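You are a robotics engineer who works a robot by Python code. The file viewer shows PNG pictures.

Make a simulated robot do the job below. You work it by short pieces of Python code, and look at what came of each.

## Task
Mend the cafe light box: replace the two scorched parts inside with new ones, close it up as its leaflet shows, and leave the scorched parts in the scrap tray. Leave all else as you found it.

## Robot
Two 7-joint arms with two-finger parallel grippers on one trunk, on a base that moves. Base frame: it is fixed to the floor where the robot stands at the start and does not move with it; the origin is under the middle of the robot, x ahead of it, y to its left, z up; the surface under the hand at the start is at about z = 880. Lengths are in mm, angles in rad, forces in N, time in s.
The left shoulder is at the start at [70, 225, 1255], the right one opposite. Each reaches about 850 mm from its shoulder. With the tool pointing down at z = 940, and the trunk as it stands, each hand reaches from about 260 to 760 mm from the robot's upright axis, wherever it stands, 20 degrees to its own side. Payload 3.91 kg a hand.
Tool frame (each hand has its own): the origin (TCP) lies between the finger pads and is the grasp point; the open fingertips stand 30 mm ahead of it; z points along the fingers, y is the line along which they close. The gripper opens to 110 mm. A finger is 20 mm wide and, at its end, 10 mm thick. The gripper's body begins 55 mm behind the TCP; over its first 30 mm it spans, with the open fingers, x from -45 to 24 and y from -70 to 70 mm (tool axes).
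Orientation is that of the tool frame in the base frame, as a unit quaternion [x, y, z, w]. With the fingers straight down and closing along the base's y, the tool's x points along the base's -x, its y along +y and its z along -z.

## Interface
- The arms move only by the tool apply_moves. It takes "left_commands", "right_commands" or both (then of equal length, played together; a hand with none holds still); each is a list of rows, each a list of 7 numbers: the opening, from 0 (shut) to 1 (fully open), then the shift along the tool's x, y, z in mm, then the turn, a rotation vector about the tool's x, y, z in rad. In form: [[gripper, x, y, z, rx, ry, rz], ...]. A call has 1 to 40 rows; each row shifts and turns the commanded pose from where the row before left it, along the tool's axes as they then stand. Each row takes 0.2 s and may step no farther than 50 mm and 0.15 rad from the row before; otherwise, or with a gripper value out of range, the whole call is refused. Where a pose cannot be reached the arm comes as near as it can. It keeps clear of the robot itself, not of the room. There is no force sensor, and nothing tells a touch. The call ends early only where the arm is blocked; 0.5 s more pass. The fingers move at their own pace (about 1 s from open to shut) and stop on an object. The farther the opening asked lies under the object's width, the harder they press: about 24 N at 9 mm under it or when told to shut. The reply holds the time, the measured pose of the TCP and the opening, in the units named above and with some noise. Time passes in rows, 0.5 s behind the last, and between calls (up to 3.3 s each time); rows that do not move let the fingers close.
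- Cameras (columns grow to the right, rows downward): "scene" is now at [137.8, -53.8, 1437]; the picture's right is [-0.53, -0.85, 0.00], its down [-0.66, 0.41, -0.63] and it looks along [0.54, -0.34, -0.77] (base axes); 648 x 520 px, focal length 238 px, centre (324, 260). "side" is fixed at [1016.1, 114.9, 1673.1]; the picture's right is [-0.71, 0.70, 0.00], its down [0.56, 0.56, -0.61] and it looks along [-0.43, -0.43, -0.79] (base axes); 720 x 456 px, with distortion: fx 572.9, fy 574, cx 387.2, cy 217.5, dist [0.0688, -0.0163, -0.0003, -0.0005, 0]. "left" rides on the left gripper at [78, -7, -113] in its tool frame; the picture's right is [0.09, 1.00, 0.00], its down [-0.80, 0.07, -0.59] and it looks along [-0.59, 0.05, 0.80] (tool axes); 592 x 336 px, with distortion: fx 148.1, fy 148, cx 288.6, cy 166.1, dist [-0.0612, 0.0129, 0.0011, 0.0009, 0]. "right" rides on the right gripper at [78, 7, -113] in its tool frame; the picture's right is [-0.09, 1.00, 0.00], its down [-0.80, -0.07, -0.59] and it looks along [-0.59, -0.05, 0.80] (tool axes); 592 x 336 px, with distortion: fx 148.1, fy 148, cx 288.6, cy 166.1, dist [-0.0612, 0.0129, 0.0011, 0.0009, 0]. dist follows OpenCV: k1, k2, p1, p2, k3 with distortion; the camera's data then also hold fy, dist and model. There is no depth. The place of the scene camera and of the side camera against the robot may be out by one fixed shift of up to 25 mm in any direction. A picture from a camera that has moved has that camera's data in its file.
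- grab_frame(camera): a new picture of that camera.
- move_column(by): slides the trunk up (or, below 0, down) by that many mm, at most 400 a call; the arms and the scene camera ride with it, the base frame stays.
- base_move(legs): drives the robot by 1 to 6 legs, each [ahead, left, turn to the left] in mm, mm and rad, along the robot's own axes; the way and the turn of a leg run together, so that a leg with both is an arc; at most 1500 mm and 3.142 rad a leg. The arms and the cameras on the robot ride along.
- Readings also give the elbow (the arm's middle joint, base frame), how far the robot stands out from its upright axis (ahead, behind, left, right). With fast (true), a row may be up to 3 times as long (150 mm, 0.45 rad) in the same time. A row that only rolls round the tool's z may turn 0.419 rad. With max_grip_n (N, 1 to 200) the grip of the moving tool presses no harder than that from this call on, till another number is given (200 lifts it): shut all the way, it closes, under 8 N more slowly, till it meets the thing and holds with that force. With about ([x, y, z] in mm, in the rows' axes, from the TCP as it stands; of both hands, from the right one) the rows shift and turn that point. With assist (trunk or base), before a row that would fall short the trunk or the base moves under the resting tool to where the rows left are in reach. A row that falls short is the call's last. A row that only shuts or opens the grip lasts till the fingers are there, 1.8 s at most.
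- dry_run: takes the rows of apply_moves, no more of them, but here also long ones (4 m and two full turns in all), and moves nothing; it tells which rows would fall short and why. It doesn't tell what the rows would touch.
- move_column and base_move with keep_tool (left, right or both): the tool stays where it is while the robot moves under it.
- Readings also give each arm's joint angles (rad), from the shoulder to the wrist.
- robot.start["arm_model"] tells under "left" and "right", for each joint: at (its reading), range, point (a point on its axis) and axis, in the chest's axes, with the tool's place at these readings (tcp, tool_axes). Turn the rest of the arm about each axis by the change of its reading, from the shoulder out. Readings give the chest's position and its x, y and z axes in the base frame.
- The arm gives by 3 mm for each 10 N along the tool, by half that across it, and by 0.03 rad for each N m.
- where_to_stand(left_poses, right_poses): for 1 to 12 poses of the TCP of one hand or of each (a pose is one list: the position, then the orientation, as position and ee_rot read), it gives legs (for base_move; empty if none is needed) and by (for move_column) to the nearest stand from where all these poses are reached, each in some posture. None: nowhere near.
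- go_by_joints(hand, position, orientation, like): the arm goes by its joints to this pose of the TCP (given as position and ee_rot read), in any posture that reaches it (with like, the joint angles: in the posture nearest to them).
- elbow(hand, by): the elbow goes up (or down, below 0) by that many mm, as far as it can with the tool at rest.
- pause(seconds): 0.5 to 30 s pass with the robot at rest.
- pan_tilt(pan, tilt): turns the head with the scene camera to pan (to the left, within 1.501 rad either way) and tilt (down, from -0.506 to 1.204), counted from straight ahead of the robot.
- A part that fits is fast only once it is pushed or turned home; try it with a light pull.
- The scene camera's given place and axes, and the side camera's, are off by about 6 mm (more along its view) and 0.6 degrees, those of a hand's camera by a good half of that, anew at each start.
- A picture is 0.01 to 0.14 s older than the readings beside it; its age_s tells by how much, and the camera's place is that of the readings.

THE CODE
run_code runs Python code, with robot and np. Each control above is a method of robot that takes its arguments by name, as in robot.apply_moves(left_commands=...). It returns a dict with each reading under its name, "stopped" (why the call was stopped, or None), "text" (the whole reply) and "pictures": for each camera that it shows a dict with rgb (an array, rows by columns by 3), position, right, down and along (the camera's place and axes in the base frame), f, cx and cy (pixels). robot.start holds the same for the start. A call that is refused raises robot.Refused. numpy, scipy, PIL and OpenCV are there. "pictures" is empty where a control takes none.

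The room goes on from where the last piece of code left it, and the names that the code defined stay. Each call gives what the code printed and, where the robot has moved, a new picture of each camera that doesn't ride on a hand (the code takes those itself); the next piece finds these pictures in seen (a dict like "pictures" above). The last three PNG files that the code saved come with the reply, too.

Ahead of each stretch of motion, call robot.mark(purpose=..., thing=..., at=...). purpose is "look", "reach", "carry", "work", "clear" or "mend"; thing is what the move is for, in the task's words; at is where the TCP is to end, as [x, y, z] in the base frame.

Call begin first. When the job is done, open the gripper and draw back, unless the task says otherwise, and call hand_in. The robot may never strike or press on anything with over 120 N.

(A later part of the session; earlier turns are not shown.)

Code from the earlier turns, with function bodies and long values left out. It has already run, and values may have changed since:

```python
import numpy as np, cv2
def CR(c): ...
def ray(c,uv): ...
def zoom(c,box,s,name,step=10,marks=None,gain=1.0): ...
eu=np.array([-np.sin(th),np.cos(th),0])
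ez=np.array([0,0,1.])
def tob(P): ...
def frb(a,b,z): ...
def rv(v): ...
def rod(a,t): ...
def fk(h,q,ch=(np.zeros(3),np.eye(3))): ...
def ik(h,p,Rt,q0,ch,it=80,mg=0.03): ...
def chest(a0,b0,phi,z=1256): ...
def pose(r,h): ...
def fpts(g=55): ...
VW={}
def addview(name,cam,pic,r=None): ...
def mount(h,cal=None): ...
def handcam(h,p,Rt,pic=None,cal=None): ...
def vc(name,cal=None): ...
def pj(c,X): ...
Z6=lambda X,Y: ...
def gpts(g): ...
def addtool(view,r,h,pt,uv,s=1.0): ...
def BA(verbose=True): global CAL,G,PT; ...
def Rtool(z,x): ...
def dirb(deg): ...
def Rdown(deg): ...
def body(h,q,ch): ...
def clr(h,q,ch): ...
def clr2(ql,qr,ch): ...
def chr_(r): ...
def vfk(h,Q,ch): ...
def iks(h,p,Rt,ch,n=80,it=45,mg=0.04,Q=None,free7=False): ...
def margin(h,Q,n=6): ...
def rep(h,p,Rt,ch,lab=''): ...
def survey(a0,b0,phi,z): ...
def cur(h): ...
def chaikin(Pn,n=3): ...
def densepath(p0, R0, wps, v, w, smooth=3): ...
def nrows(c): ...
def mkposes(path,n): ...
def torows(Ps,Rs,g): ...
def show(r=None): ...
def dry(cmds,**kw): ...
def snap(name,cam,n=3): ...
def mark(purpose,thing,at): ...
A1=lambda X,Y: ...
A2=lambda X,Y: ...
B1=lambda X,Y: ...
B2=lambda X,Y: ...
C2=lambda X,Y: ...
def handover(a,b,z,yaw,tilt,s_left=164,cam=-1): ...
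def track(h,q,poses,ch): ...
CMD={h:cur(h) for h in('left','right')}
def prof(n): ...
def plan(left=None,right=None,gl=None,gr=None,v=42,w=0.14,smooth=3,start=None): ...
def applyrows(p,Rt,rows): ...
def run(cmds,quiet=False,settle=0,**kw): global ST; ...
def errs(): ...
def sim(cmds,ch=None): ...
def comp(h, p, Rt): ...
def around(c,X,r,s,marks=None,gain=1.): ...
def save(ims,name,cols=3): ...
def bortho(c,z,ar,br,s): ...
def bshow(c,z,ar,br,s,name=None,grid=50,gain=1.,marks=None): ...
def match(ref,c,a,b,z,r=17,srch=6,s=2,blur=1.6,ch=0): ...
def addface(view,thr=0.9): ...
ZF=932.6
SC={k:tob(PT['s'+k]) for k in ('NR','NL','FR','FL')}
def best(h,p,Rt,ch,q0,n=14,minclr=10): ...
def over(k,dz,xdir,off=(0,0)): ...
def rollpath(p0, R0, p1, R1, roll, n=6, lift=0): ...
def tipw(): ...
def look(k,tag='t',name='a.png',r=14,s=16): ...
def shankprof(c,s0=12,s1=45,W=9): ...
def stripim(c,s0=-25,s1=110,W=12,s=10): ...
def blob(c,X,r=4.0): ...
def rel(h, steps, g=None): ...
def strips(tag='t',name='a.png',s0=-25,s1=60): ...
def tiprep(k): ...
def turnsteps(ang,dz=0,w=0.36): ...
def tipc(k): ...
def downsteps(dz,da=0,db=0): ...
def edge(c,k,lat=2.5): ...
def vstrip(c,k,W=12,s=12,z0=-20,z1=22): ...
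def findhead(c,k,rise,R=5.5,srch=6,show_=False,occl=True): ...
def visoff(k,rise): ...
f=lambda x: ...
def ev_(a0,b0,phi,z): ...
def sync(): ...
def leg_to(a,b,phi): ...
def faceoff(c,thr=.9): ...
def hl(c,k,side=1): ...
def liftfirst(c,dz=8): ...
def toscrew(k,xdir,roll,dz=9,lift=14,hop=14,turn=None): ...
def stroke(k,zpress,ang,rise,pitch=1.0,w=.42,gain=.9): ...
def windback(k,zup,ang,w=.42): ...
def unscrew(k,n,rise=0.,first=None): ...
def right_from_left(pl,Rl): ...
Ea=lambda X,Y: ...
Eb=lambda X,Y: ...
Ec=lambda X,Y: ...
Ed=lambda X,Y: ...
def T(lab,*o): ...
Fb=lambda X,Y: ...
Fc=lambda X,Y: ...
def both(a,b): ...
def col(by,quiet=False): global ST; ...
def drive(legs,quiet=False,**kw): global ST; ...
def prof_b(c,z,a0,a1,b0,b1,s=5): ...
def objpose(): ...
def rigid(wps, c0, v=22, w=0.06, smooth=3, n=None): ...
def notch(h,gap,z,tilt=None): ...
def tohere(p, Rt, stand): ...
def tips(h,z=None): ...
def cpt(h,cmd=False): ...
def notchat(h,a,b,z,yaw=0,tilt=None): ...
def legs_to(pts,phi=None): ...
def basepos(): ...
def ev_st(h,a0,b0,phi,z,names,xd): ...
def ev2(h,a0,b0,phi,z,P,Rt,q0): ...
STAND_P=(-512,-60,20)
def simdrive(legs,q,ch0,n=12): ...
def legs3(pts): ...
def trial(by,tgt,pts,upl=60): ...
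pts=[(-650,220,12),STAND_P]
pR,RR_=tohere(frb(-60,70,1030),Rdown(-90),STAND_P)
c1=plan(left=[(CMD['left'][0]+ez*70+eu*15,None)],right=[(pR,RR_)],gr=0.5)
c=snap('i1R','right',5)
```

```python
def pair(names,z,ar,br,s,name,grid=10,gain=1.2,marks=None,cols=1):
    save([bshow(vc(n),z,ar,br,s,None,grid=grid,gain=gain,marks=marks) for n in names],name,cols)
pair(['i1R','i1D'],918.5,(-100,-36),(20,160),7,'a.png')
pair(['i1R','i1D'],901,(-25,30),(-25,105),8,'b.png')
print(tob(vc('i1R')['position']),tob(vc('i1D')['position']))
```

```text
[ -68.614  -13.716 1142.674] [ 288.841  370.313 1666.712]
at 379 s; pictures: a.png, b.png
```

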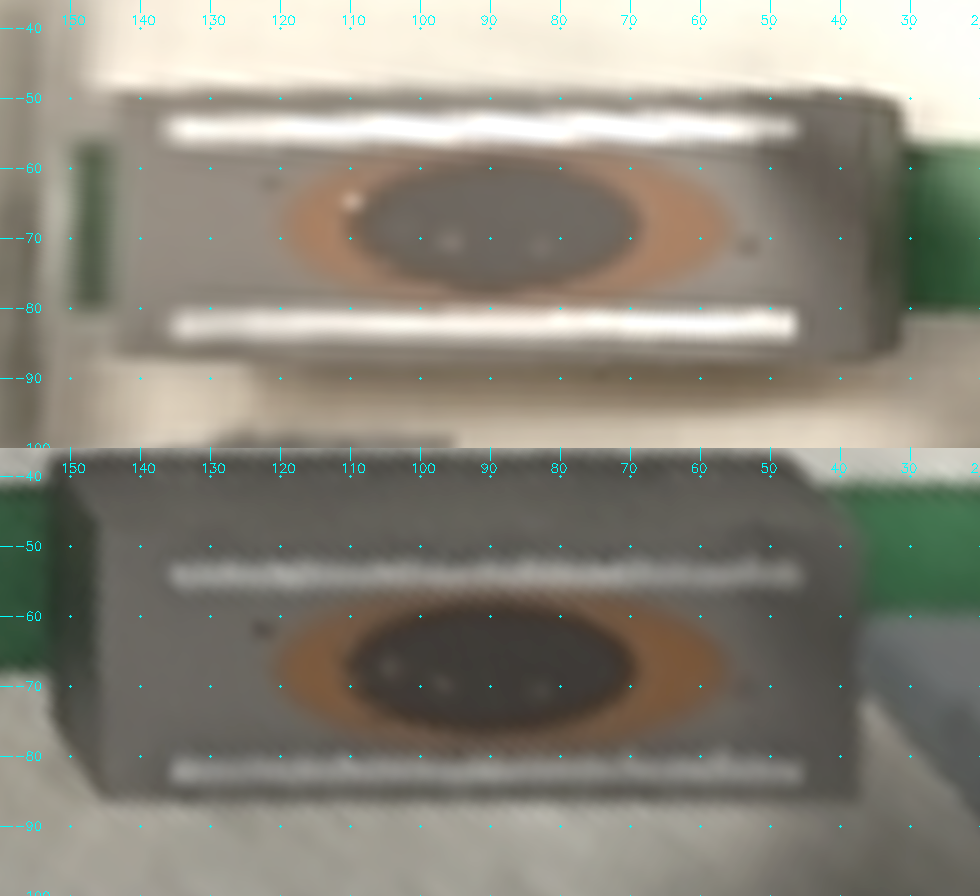

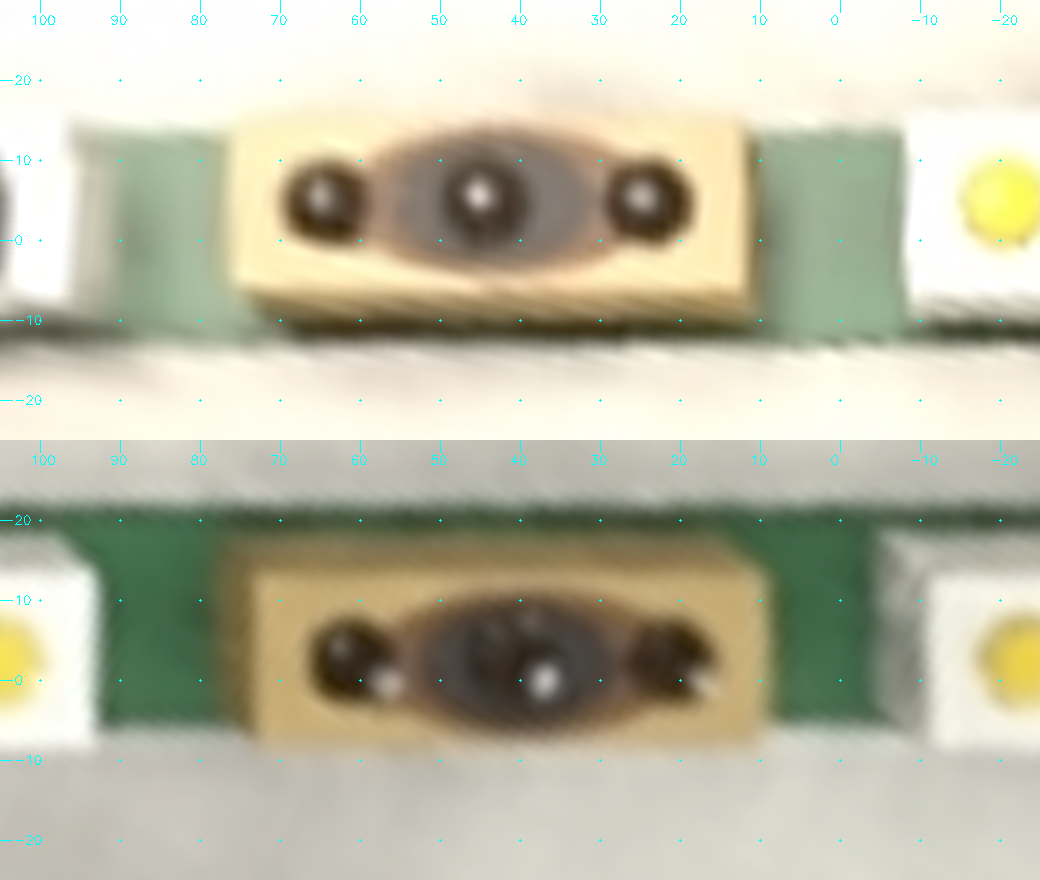

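```python
mark('reach','scorched driver',frb(-68.2,91,929))
c1=plan(right=[(frb(-68.2,91,995),Rdown(-90)),(frb(-68.2,91,958),Rdown(-90))],gr=0.44)
run(c1,settle=1)
c=snap('i2R','right',4)
pair(['i2R','i1D'],918.5,(-130,-20),(10,160),5,'a.png')
zoom(c,(200,40,400,220),5,'b.png',step=20)
```

```text
left box [ -11.   332.2 1053.1] z [-0.086 -0.06  -0.994] xdir -146.2 gap 42.3 q [ 1.61  0.3  -2.03  0.86 -1.32  0.4   2.39] clr 275
right box [-68.7  92.  959.9] z [-0.001 -0.002 -1.   ] xdir -89.7 gap 48.9 q [ 1.43  0.13 -1.96  1.32 -1.14 -0.04  1.55] clr 141
base [-520.2  -60.7] phi 19.5 chest z 1392.9 t 380.1 stopped None
meas-cmd {'left': ([0.2, 0.5, -0.1], [0.0, 0.0, 0.0]), 'right': ([-0.5, 1.0, 1.9], [-2.0, 1.0, 5.0])}
at 380 s; pictures: scene, side, a.png, b.png
```

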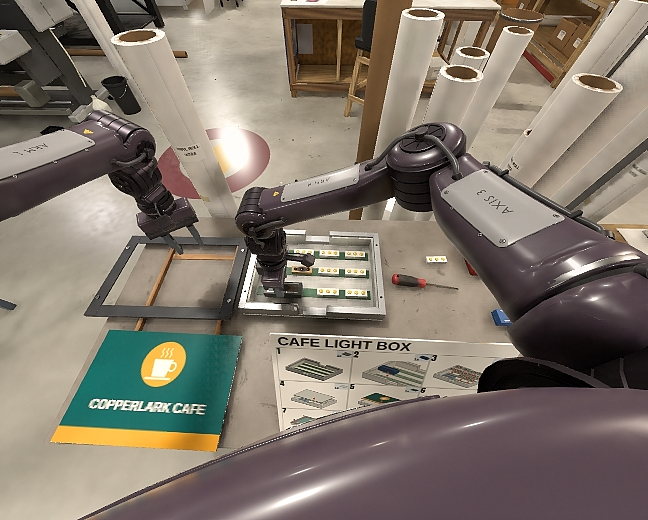

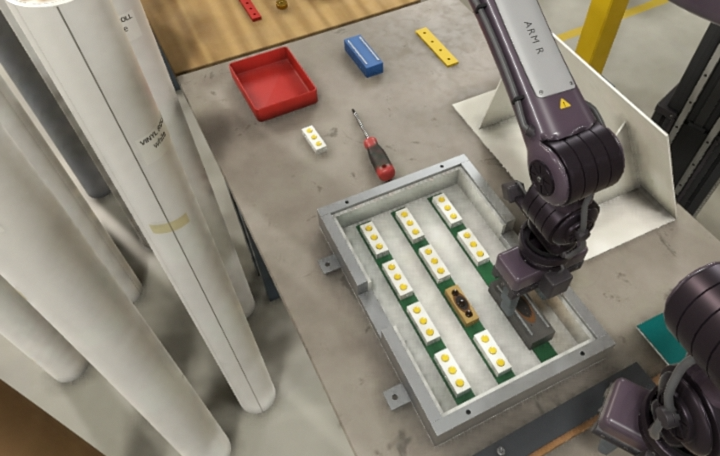

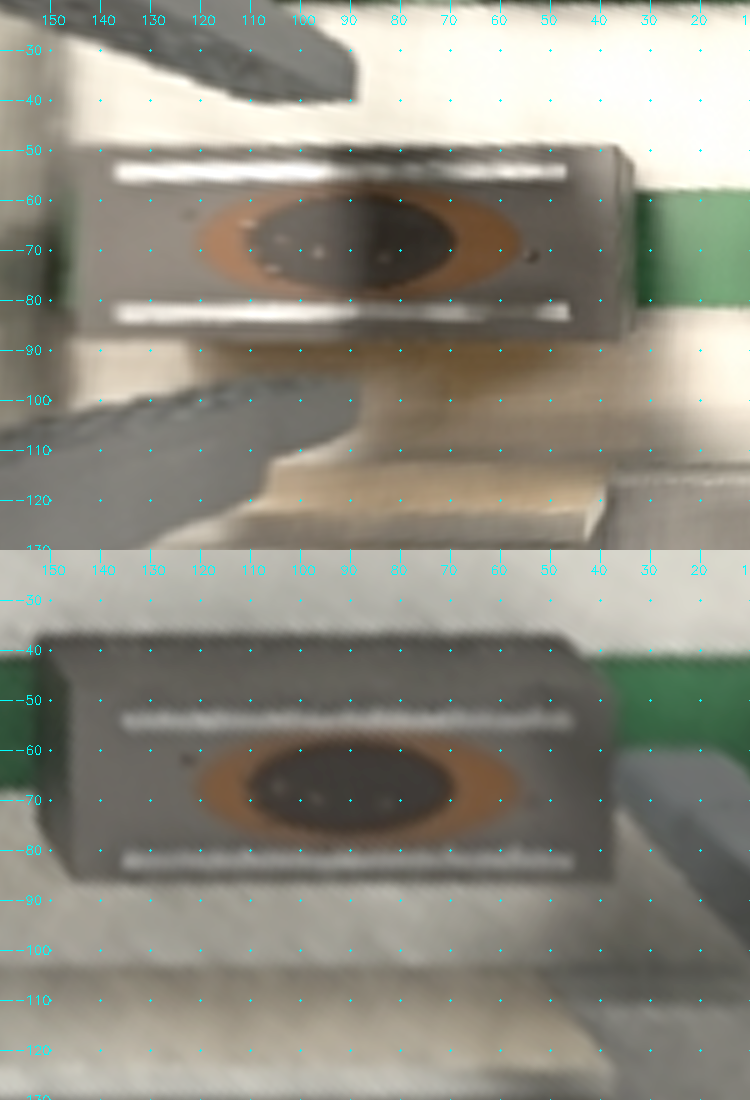

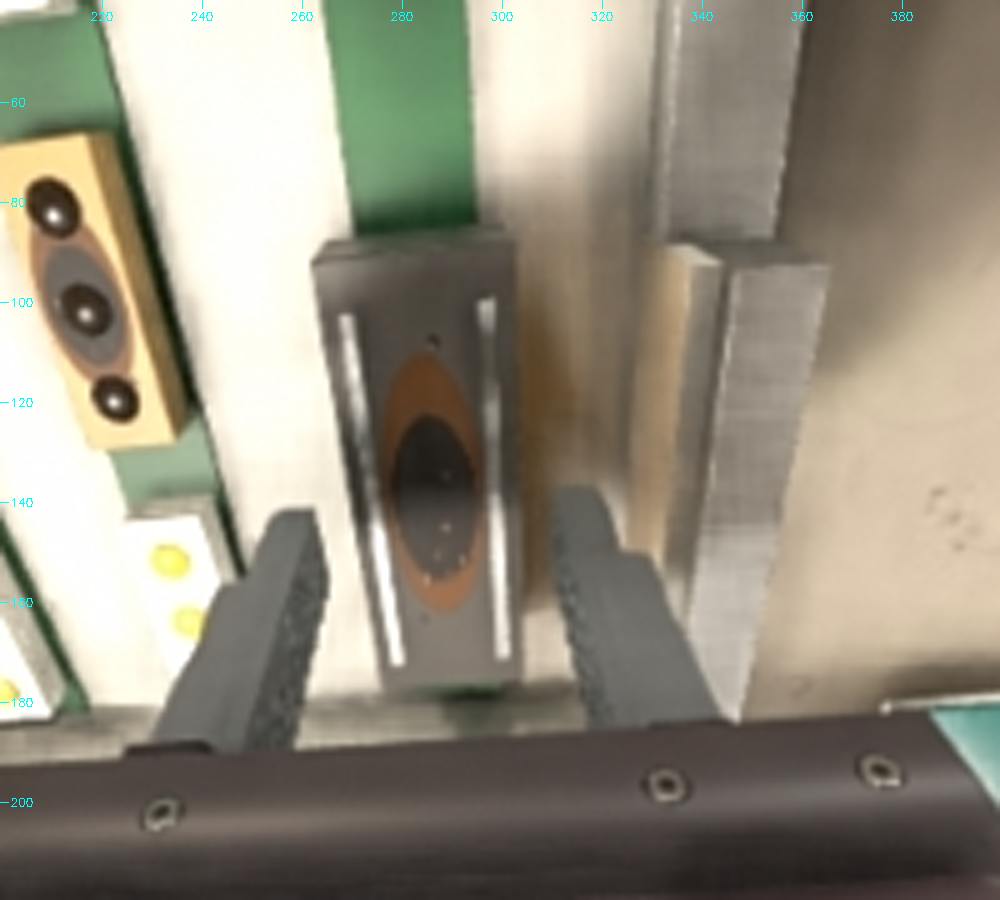

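```python
p,Rt=comp('right',frb(-68.3,91.4,929),Rdown(-90))
run(plan(right=[(p,Rt)],v=15),settle=1,quiet=True)
run({'right_commands':[[0,0,0,0,0,0,0]]},max_grip_n=200)
c=snap('i3R','right',4); cd=snap('i3D','side',4); DRV_GRIP=cur('right')
mark('work','scorched driver',frb(-68.3,91.4,945))
run(rel('right',[(0,0,3,0)]*4))
c2=snap('i4R','right',4); cd2=snap('i4D','side',4)
save([zoom(x,(200,40,400,220),3,None,step=20) for x in (c,c2)],'a.png',2)
save([zoom(x,(300,140,640,456),2,None,step=40) for x in (cd,cd2)],'b.png',2)
```

```text
left box [ -11.4  331.6 1053.1] z [-0.088 -0.061 -0.994] xdir -146.3 gap 42.3 q [ 1.63  0.31 -2.03  0.87 -1.34  0.4   2.39] clr 275
right box [-67.5  90.6 927.5] z [-0.005  0.004 -1.   ] xdir -90.2 gap 39.9 q [ 1.39  0.11 -1.98  1.27 -1.11 -0.05  1.52] clr 143
base [-520.2  -60.7] phi 19.5 chest z 1383.7 t 382.5 stopped None
meas-cmd {'left': ([-0.3, -0.1, -0.1], [-1.0, 2.0, -2.0]), 'right': ([0.3, 0.2, 0.4], [2.0, 6.0, 1.0])}
left box [ -10.8  331.3 1053. ] z [-0.088 -0.061 -0.994] xdir -146.3 gap 42.3 q [ 1.63  0.31 -2.03  0.87 -1.34  0.4   2.4 ] clr 275
right box [-66.8  89.6 939.7] z [ 0.003  0.    -1.   ] xdir -90.2 gap 39.9 q [ 1.41  0.13 -1.96  1.3  -1.13 -0.06  1.54] clr 141
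base [-520.1  -60.7] phi 19.5 chest z 1383.7 t 383.7 stopped None
meas-cmd {'left': ([0.3, -0.4, -0.2], [-1.0, 2.0, -2.0]), 'right': ([1.1, -0.8, 0.6], [-1.0, -2.0, 1.0])}
at 384 s; pictures: scene, side, a.png, b.png
```

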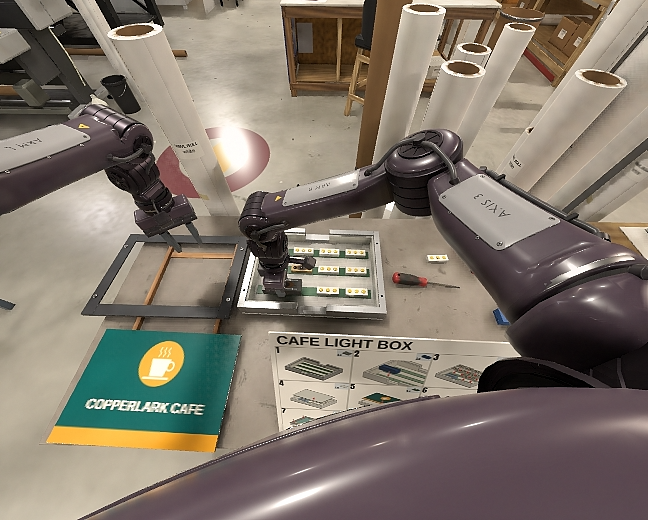

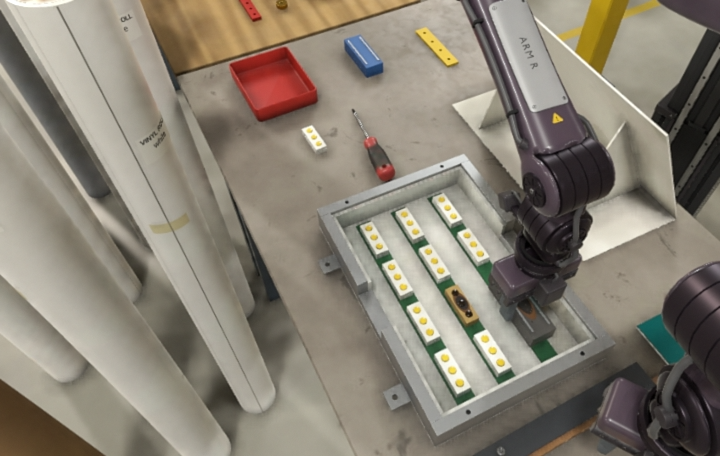

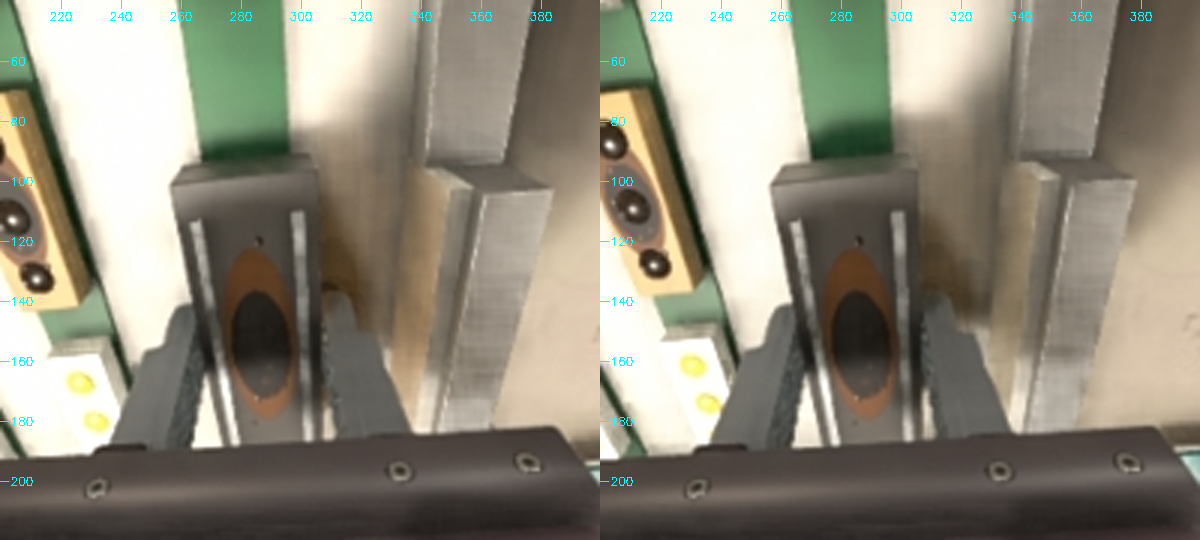

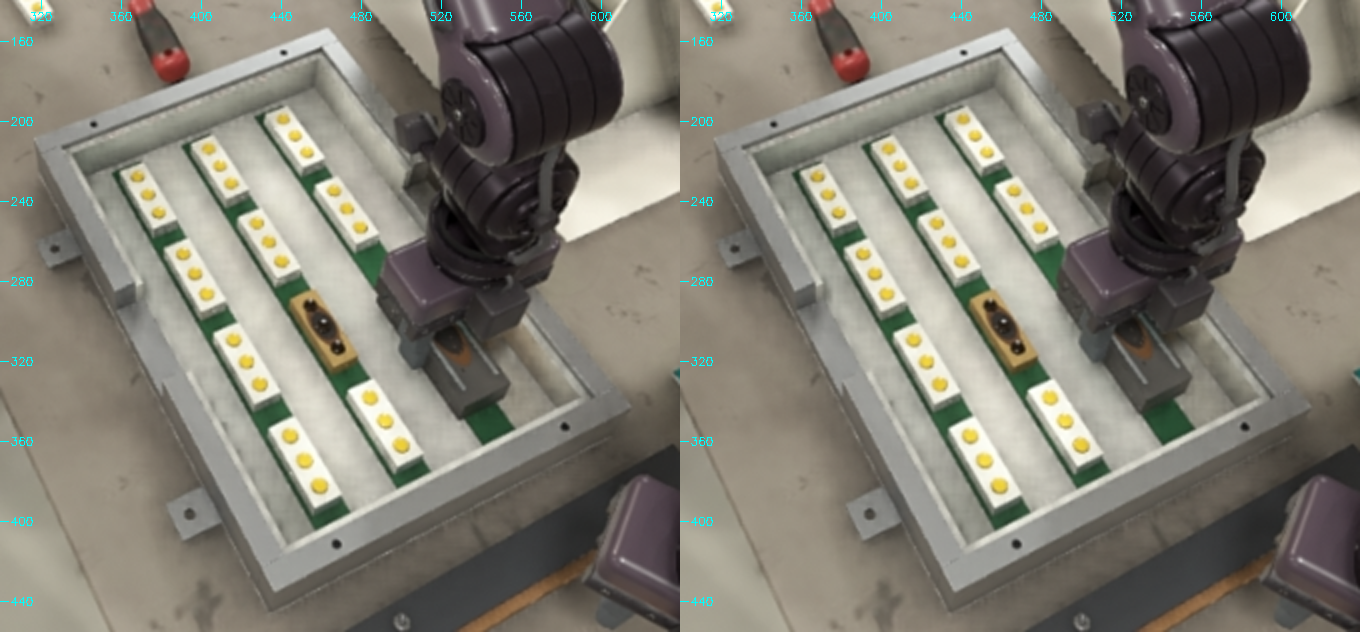

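```python
bshow(vc('i4D'),918,(-10,180),(-670,-450),4,'a.png',grid=20)
c1=plan(right=[(frb(-66,88,1020),Rdown(-90)),(frb(40,-400,1030),Rdown(-90)),(frb(62,-560,1010),Rdown(-90)),(frb(62,-560,980),Rdown(-90))])
sim(c1)
if dry(c1):
    mark('carry','scorched driver',frb(62,-560,922))
    run(c1,settle=1)
    c=snap('i5R','right',4); cd=snap('i5D','side',5)
    pair(['i5R','i4D'],918,(-10,180),(-670,-450),2.6,'a.png',grid=20,cols=2)
    bshow(cd,892,(-110,40),(-20,180),5,'b.png',grid=20,gain=1.2)
    zoom(c,(140,0,440,220),3.3,'c.png',step=20)
```

```text
sim clearance {'left': 278, 'right': 136, 'both': 124, 'err': 0} [ 1.62  0.28 -2.04  0.82 -1.34  0.42  2.37] [ 1.56  1.3  -2.21  0.94 -1.02  0.37  0.09]
21 rows: every row is in reach
left box [ -10.4  329.5 1055.3] z [-0.087 -0.058 -0.994] xdir -146.2 gap 42.3 q [ 1.61  0.31 -1.99  0.84 -1.35  0.37  2.37] clr 274
right box [  63.1 -560.5  980.3] z [ 0.  0. -1.] xdir -90.1 gap 39.9 q [ 1.42  1.33 -1.96  0.95 -1.09  0.27  0.04] clr 170
base [-520.1  -60.7] phi 19.5 chest z 1386.7 t 389.0 stopped None
meas-cmd {'left': ([0.7, -2.2, 2.1], [2.0, 1.0, -0.0]), 'right': ([1.1, -0.5, 0.3], [0.0, 0.0, -2.0])}
at 389 s; pictures: scene, side, a.png, b.png, c.png
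```

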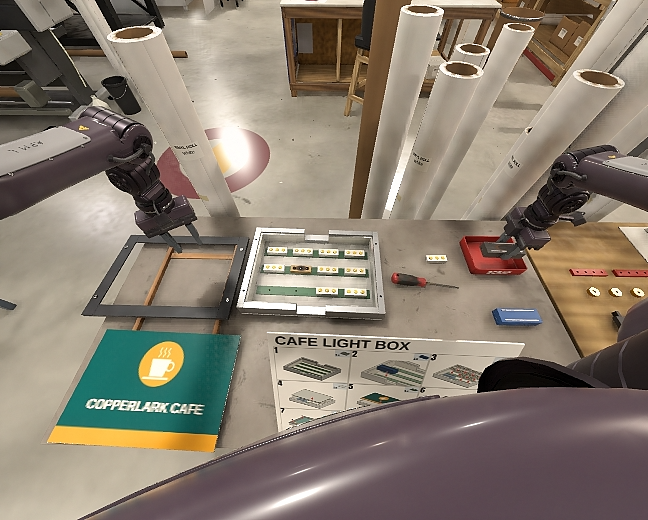

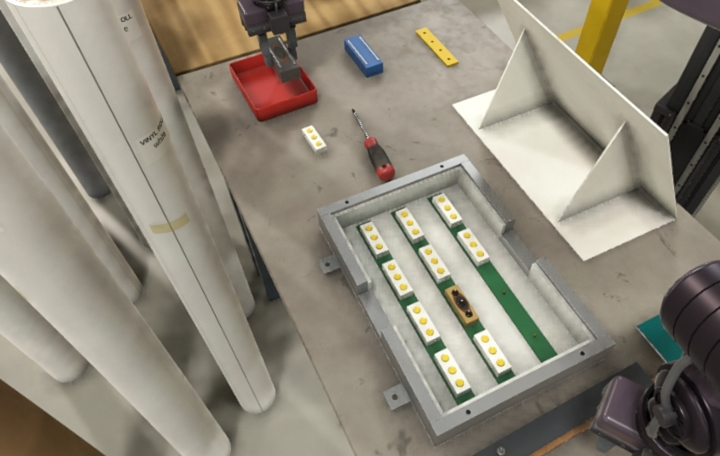

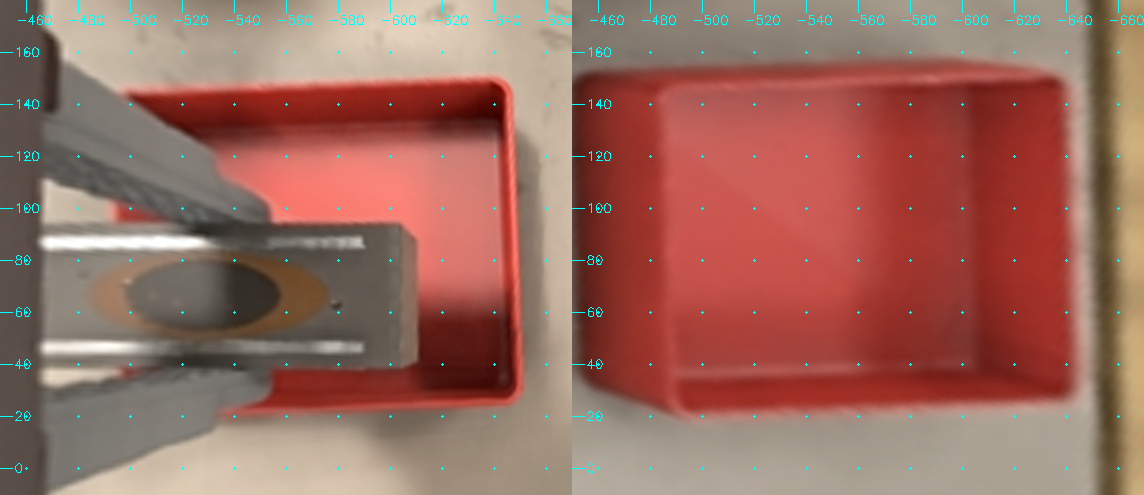

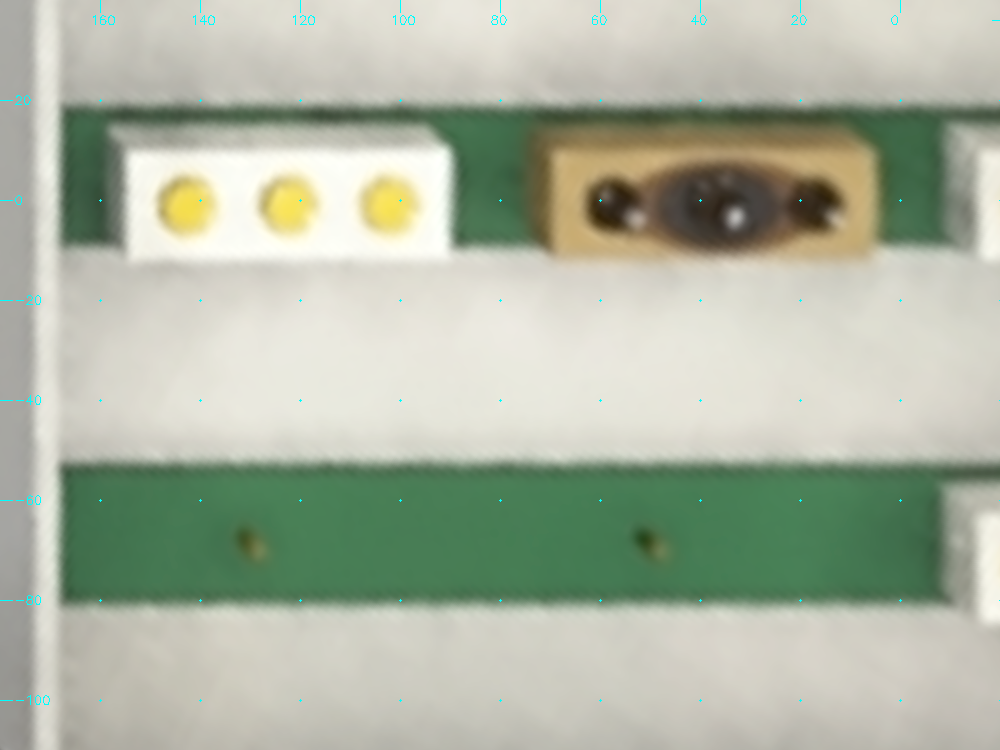

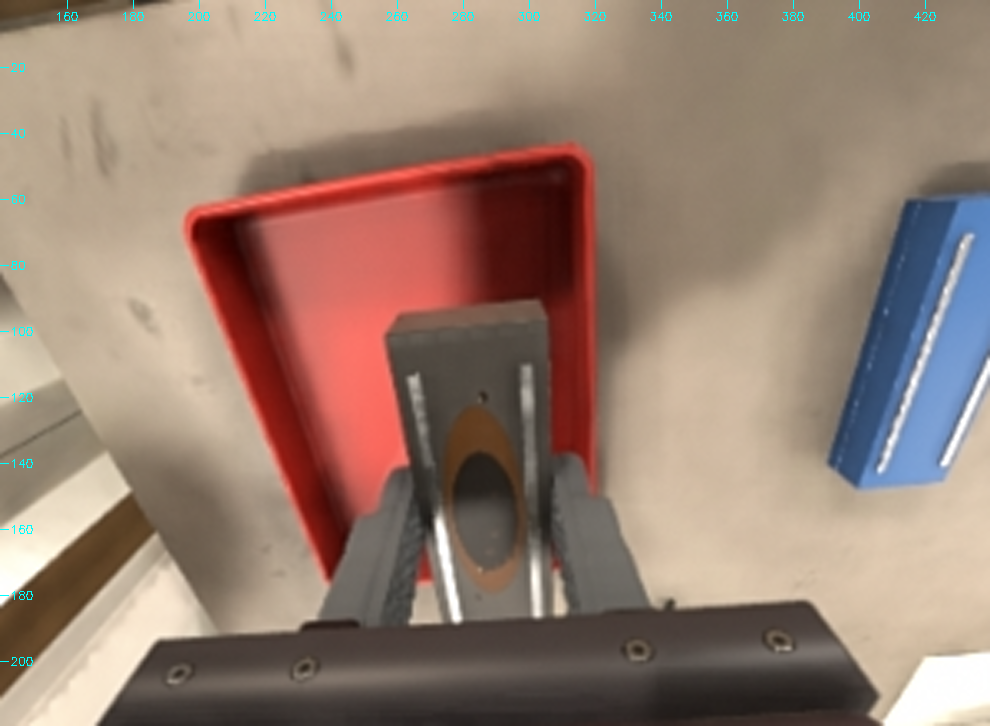

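```python
c=vc('i2R'); p,Rt=VW['i2R']['p'],VW['i2R']['R']
def ontool(c,p,Rt,uv,ax,val):
    o,v=ray(c,np.array(uv,float)); o=Rt.T@(o-p); v=Rt.T@v; return (o+v*(val-o[ax])/v[ax]).round(1)
for uv in [(310.5,137.3),(319.5,136.8),(323,149.5),(328.5,150),(345.5,183),(262,141),(254,141.5),(243.5,157)]: print(uv,ontool(c,p,Rt,uv,0,10))
pair(['i5R','i4D'],914,(-10,180),(-670,-450),2.6,'a.png',grid=20,cols=2)
pair(['i5R','i4D'],908,(-160,-70),(-650,-490),6,'b.png',grid=10,cols=1)
```

```text
(310.5, 137.3) [10.  25.6 27.9]
(319.5, 136.8) [10.  34.9 27.5]
(323, 149.5) [10.  33.6  1.5]
(328.5, 150) [10.  38.1  0. ]
(345.5, 183) [ 10.   40.  -42.7]
(262, 141) [ 10.  -25.5  28. ]
(254, 141.5) [ 10.  -34.2  28.4]
(243.5, 157) [ 10.  -38.2  -1.3]
at 389 s; pictures: a.png, b.png
```

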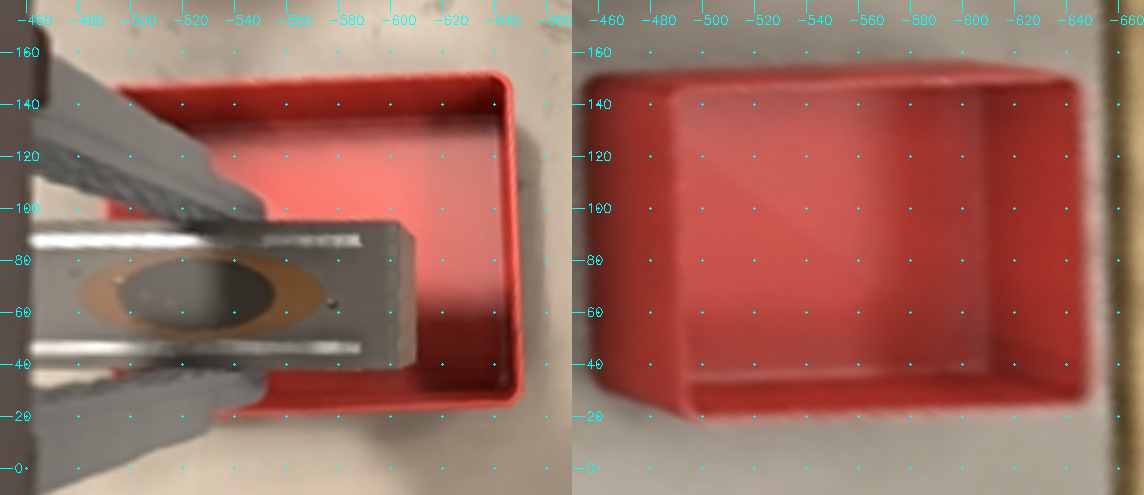

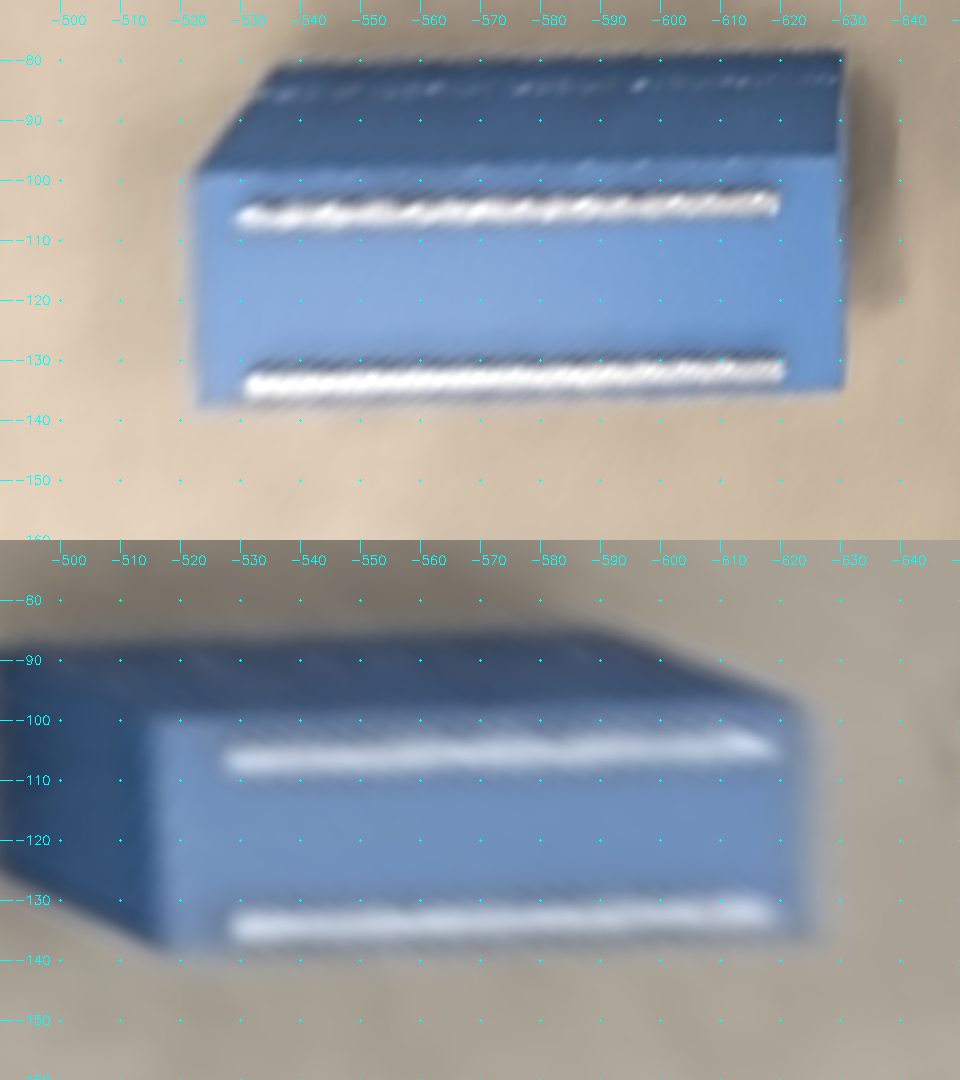

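```python
p,Rt=comp('right',frb(66,-568,920.5),Rdown(-88))
run(plan(right=[(p+ez*40,Rt),(p,Rt)],v=25),settle=1)
c=snap('i6R','right',3)
mark('clear','scorched driver',frb(66,-568,985))
run({'right_commands':[[0.43,0,0,0,0,0,0]]})
c2=snap('i7R','right',3)
save([zoom(x,(180,20,400,220),2.5,None,step=20) for x in (c,c2)],'a.png',2)
```

```text
left box [ -11.3  330.5 1054.6] z [-0.086 -0.06  -0.994] xdir -146.2 gap 42.3 q [ 1.62  0.31 -1.99  0.85 -1.36  0.37  2.37] clr 274
right box [  67.1 -568.   921.4] z [-0.004  0.005 -1.   ] xdir -88.1 gap 39.9 q [ 1.19  1.18 -1.93  0.73 -0.95  0.41  0.01] clr 143
base [-520.1  -60.7] phi 19.5 chest z 1381.3 t 390.2 stopped None
meas-cmd {'left': ([-0.1, -1.2, 1.4], [0.0, 0.0, 0.0]), 'right': ([2.1, -0.5, 1.2], [5.0, 4.0, -4.0])}
left box [ -10.8  330.2 1054.3] z [-0.087 -0.058 -0.994] xdir -146.2 gap 42.3 q [ 1.62  0.31 -1.99  0.85 -1.36  0.37  2.37] clr 275
right box [  67.6 -567.2  918.5] z [-0.005  0.003 -1.   ] xdir -88.1 gap 47.7 q [ 1.19  1.18 -1.93  0.72 -0.95  0.41  0.01] clr 144
base [-520.1  -60.7] phi 19.5 chest z 1382.9 t 391.2 stopped None
meas-cmd {'left': ([0.3, -1.5, 1.1], [2.0, 1.0, -0.0]), 'right': ([2.7, 0.3, -1.7], [3.0, 5.0, -4.0])}
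at 391 s; pictures: scene, side, a.png
```

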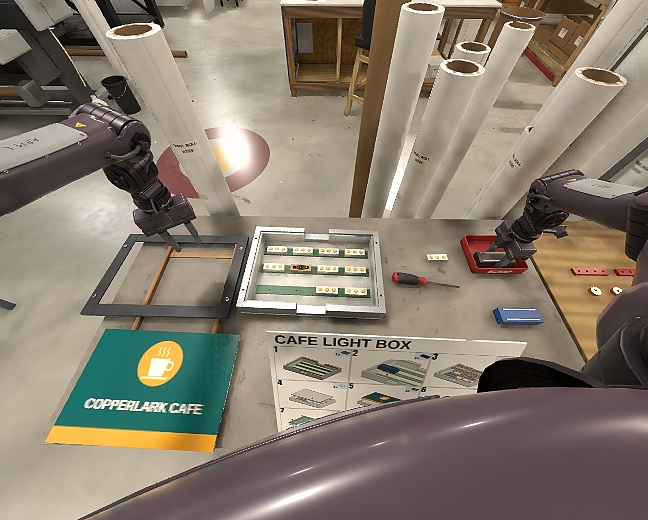

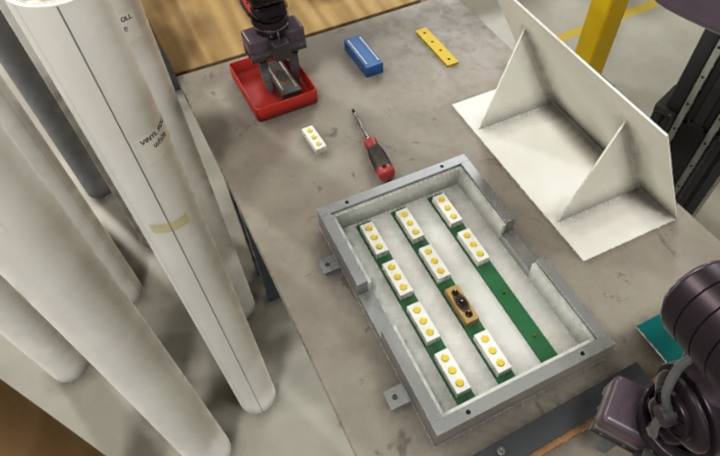

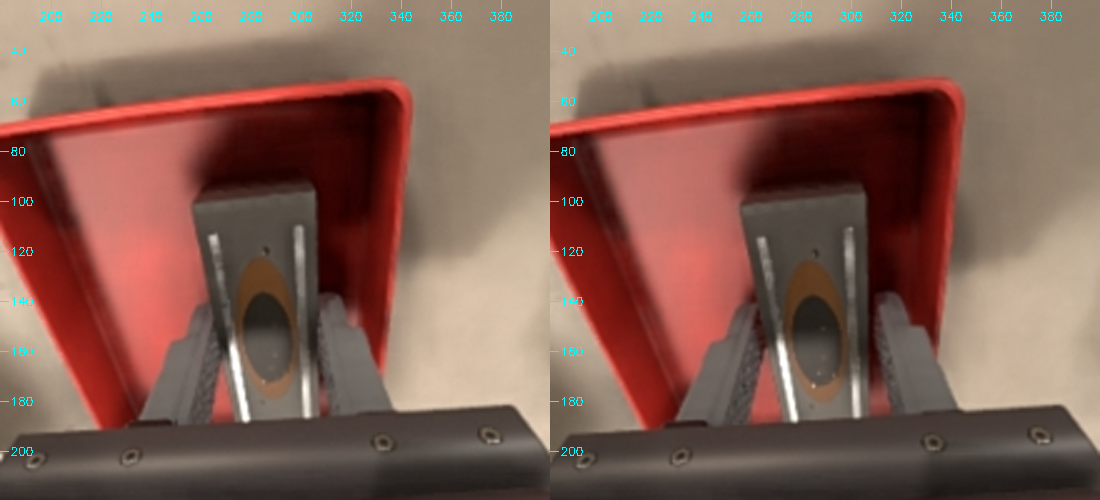

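```python
mark('reach','new driver',frb(-118.3,-574.5,916))
p0=CMD['right'][0]
c1=plan(right=[(p0+ez*75,None),(frb(-118.3,-574.5,995),Rdown(-88.35)),(frb(-118.3,-574.5,948),Rdown(-88.35))])
n=len(c1['right_commands'])
for i,r_ in enumerate(c1['right_commands']): r_[0]=0.43 if i<5 else 0.5
sim(c1); run(c1,settle=1)
c=snap('i8R','right',4)
pair(['i8R','i5R','i4D'],907,(-150,-85),(-650,-490),5,'a.png',grid=10,cols=1)
```

```text
sim clearance {'left': 278, 'right': 146, 'both': 320, 'err': 0} [ 1.6   0.28 -2.01  0.79 -1.36  0.4   2.34] [ 1.39  1.86 -2.06  1.56 -0.91  0.06  0.02]
left box [ -11.5  330.  1055.1] z [-0.087 -0.058 -0.994] xdir -146.2 gap 42.3 q [ 1.65  0.31 -2.01  0.87 -1.37  0.4   2.38] clr 275
right box [-117.4 -576.1  946.9] z [-0.004  0.001 -1.   ] xdir -88.4 gap 54.5 q [ 1.36  1.9  -1.98  1.6  -0.96  0.06  0.01] clr 184
base [-520.2  -60.7] phi 19.5 chest z 1368.1 t 394.5 stopped None
meas-cmd {'left': ([-0.4, -1.7, 1.9], [2.0, 1.0, -0.0]), 'right': ([0.9, -1.6, -1.1], [1.0, 4.0, -1.0])}
at 395 s; pictures: scene, side, a.png
```

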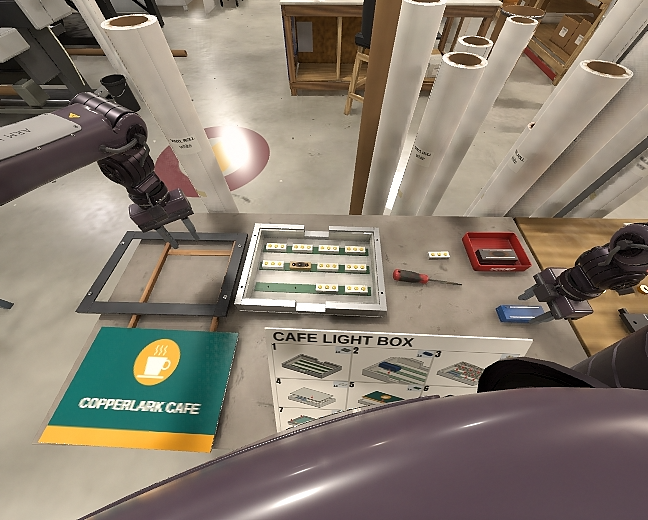

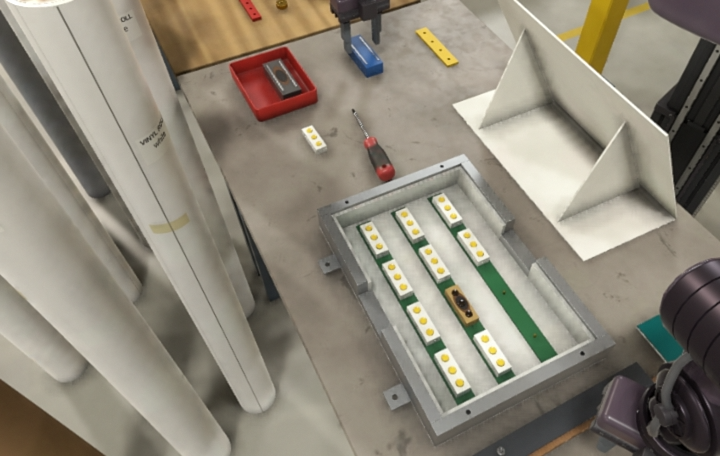

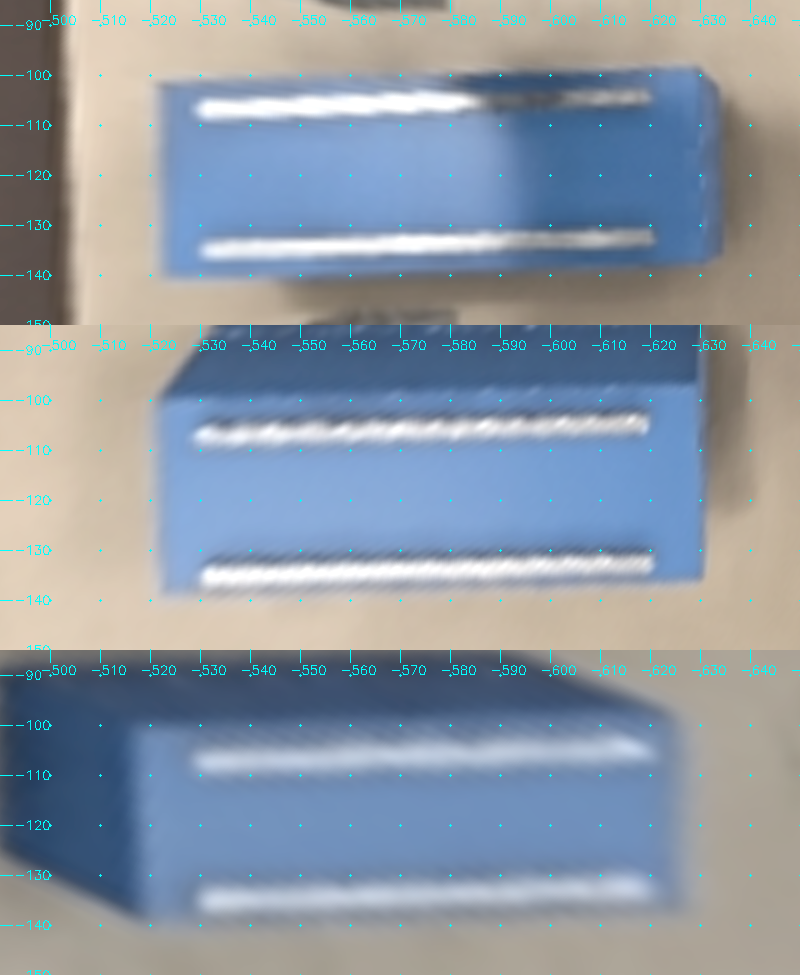

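```python
p,Rt=comp('right',frb(-119.5,-575,917),Rdown(-88.35))
run(plan(right=[(p,Rt)],v=15),settle=1,quiet=True)
run({'right_commands':[[0,0,0,0,0,0,0]]})
c2=snap('i9R','right',4); c=vc('i3R')
save([zoom(x,(240,80,330,195),6,None,step=10) for x in (c,c2)],'a.png',2)
def tortho(name,zt,xr,yr,s,marks=None):
    # picture resampled on the plane z=zt of the tool frame
    c=vc(name); p,Rt=VW[name]['p'],VW[name]['R']
    xs=np.arange(xr[0],xr[1],1/s); ys=np.arange(yr[0],yr[1],1/s); Xg,Yg=np.meshgrid(xs,ys)
    P_=p+np.stack([Xg,Yg,np.full_like(Xg,zt)],-1).reshape(-1,3)@Rt.T; uv=pj(c,P_).astype(np.float32)
    im=cv2.remap(np.ascontiguousarray(c['rgb']),uv[:,0].reshape(Xg.shape),uv[:,1].reshape(Xg.shape),cv2.INTER_CUBIC)
    for x in range(int(np.ceil(xr[0]/10))*10,int(xr[1]),10):
        cv2.putText(im,str(x),(int((x-xr[0])*s)-10,12),0,.4,(0,255,255),1)
        for y in range(int(np.ceil(yr[0]/10))*10,int(yr[1]),10): cv2.circle(im,(int((x-xr[0])*s),int((y-yr[0])*s)),1,(0,255,255),-1)
    for y in range(int(np.ceil(yr[0]/10))*10,int(yr[1]),10): cv2.putText(im,str(y),(0,int((y-yr[0])*s)+4),0,.4,(0,255,255),1)
    return im
save([tortho('i3R',927.5-918.5,(-65,70),(-30,30),7),tortho('i9R',tob(cur('right')[0])[2]-907,(-65,70),(-30,30),7)],'b.png',1)
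```

```text
left box [ -11.3  329.9 1055. ] z [-0.087 -0.058 -0.994] xdir -146.2 gap 42.3 q [ 1.64  0.31 -2.01  0.86 -1.36  0.4   2.38] clr 274
right box [-119.5 -573.9  917.4] z [-0.002  0.004 -1.   ] xdir -88.6 gap 39.7 q [ 1.32  1.82 -2.1   1.54 -0.8   0.08  0.05] clr 173
base [-520.2  -60.7] phi 19.5 chest z 1373.5 t 396.6 stopped None
meas-cmd {'left': ([-0.2, -1.7, 1.8], [2.0, 1.0, -0.0]), 'right': ([0.8, -0.5, -0.7], [5.0, 7.0, -5.0])}
at 397 s; pictures: scene, side, a.png, b.png
```

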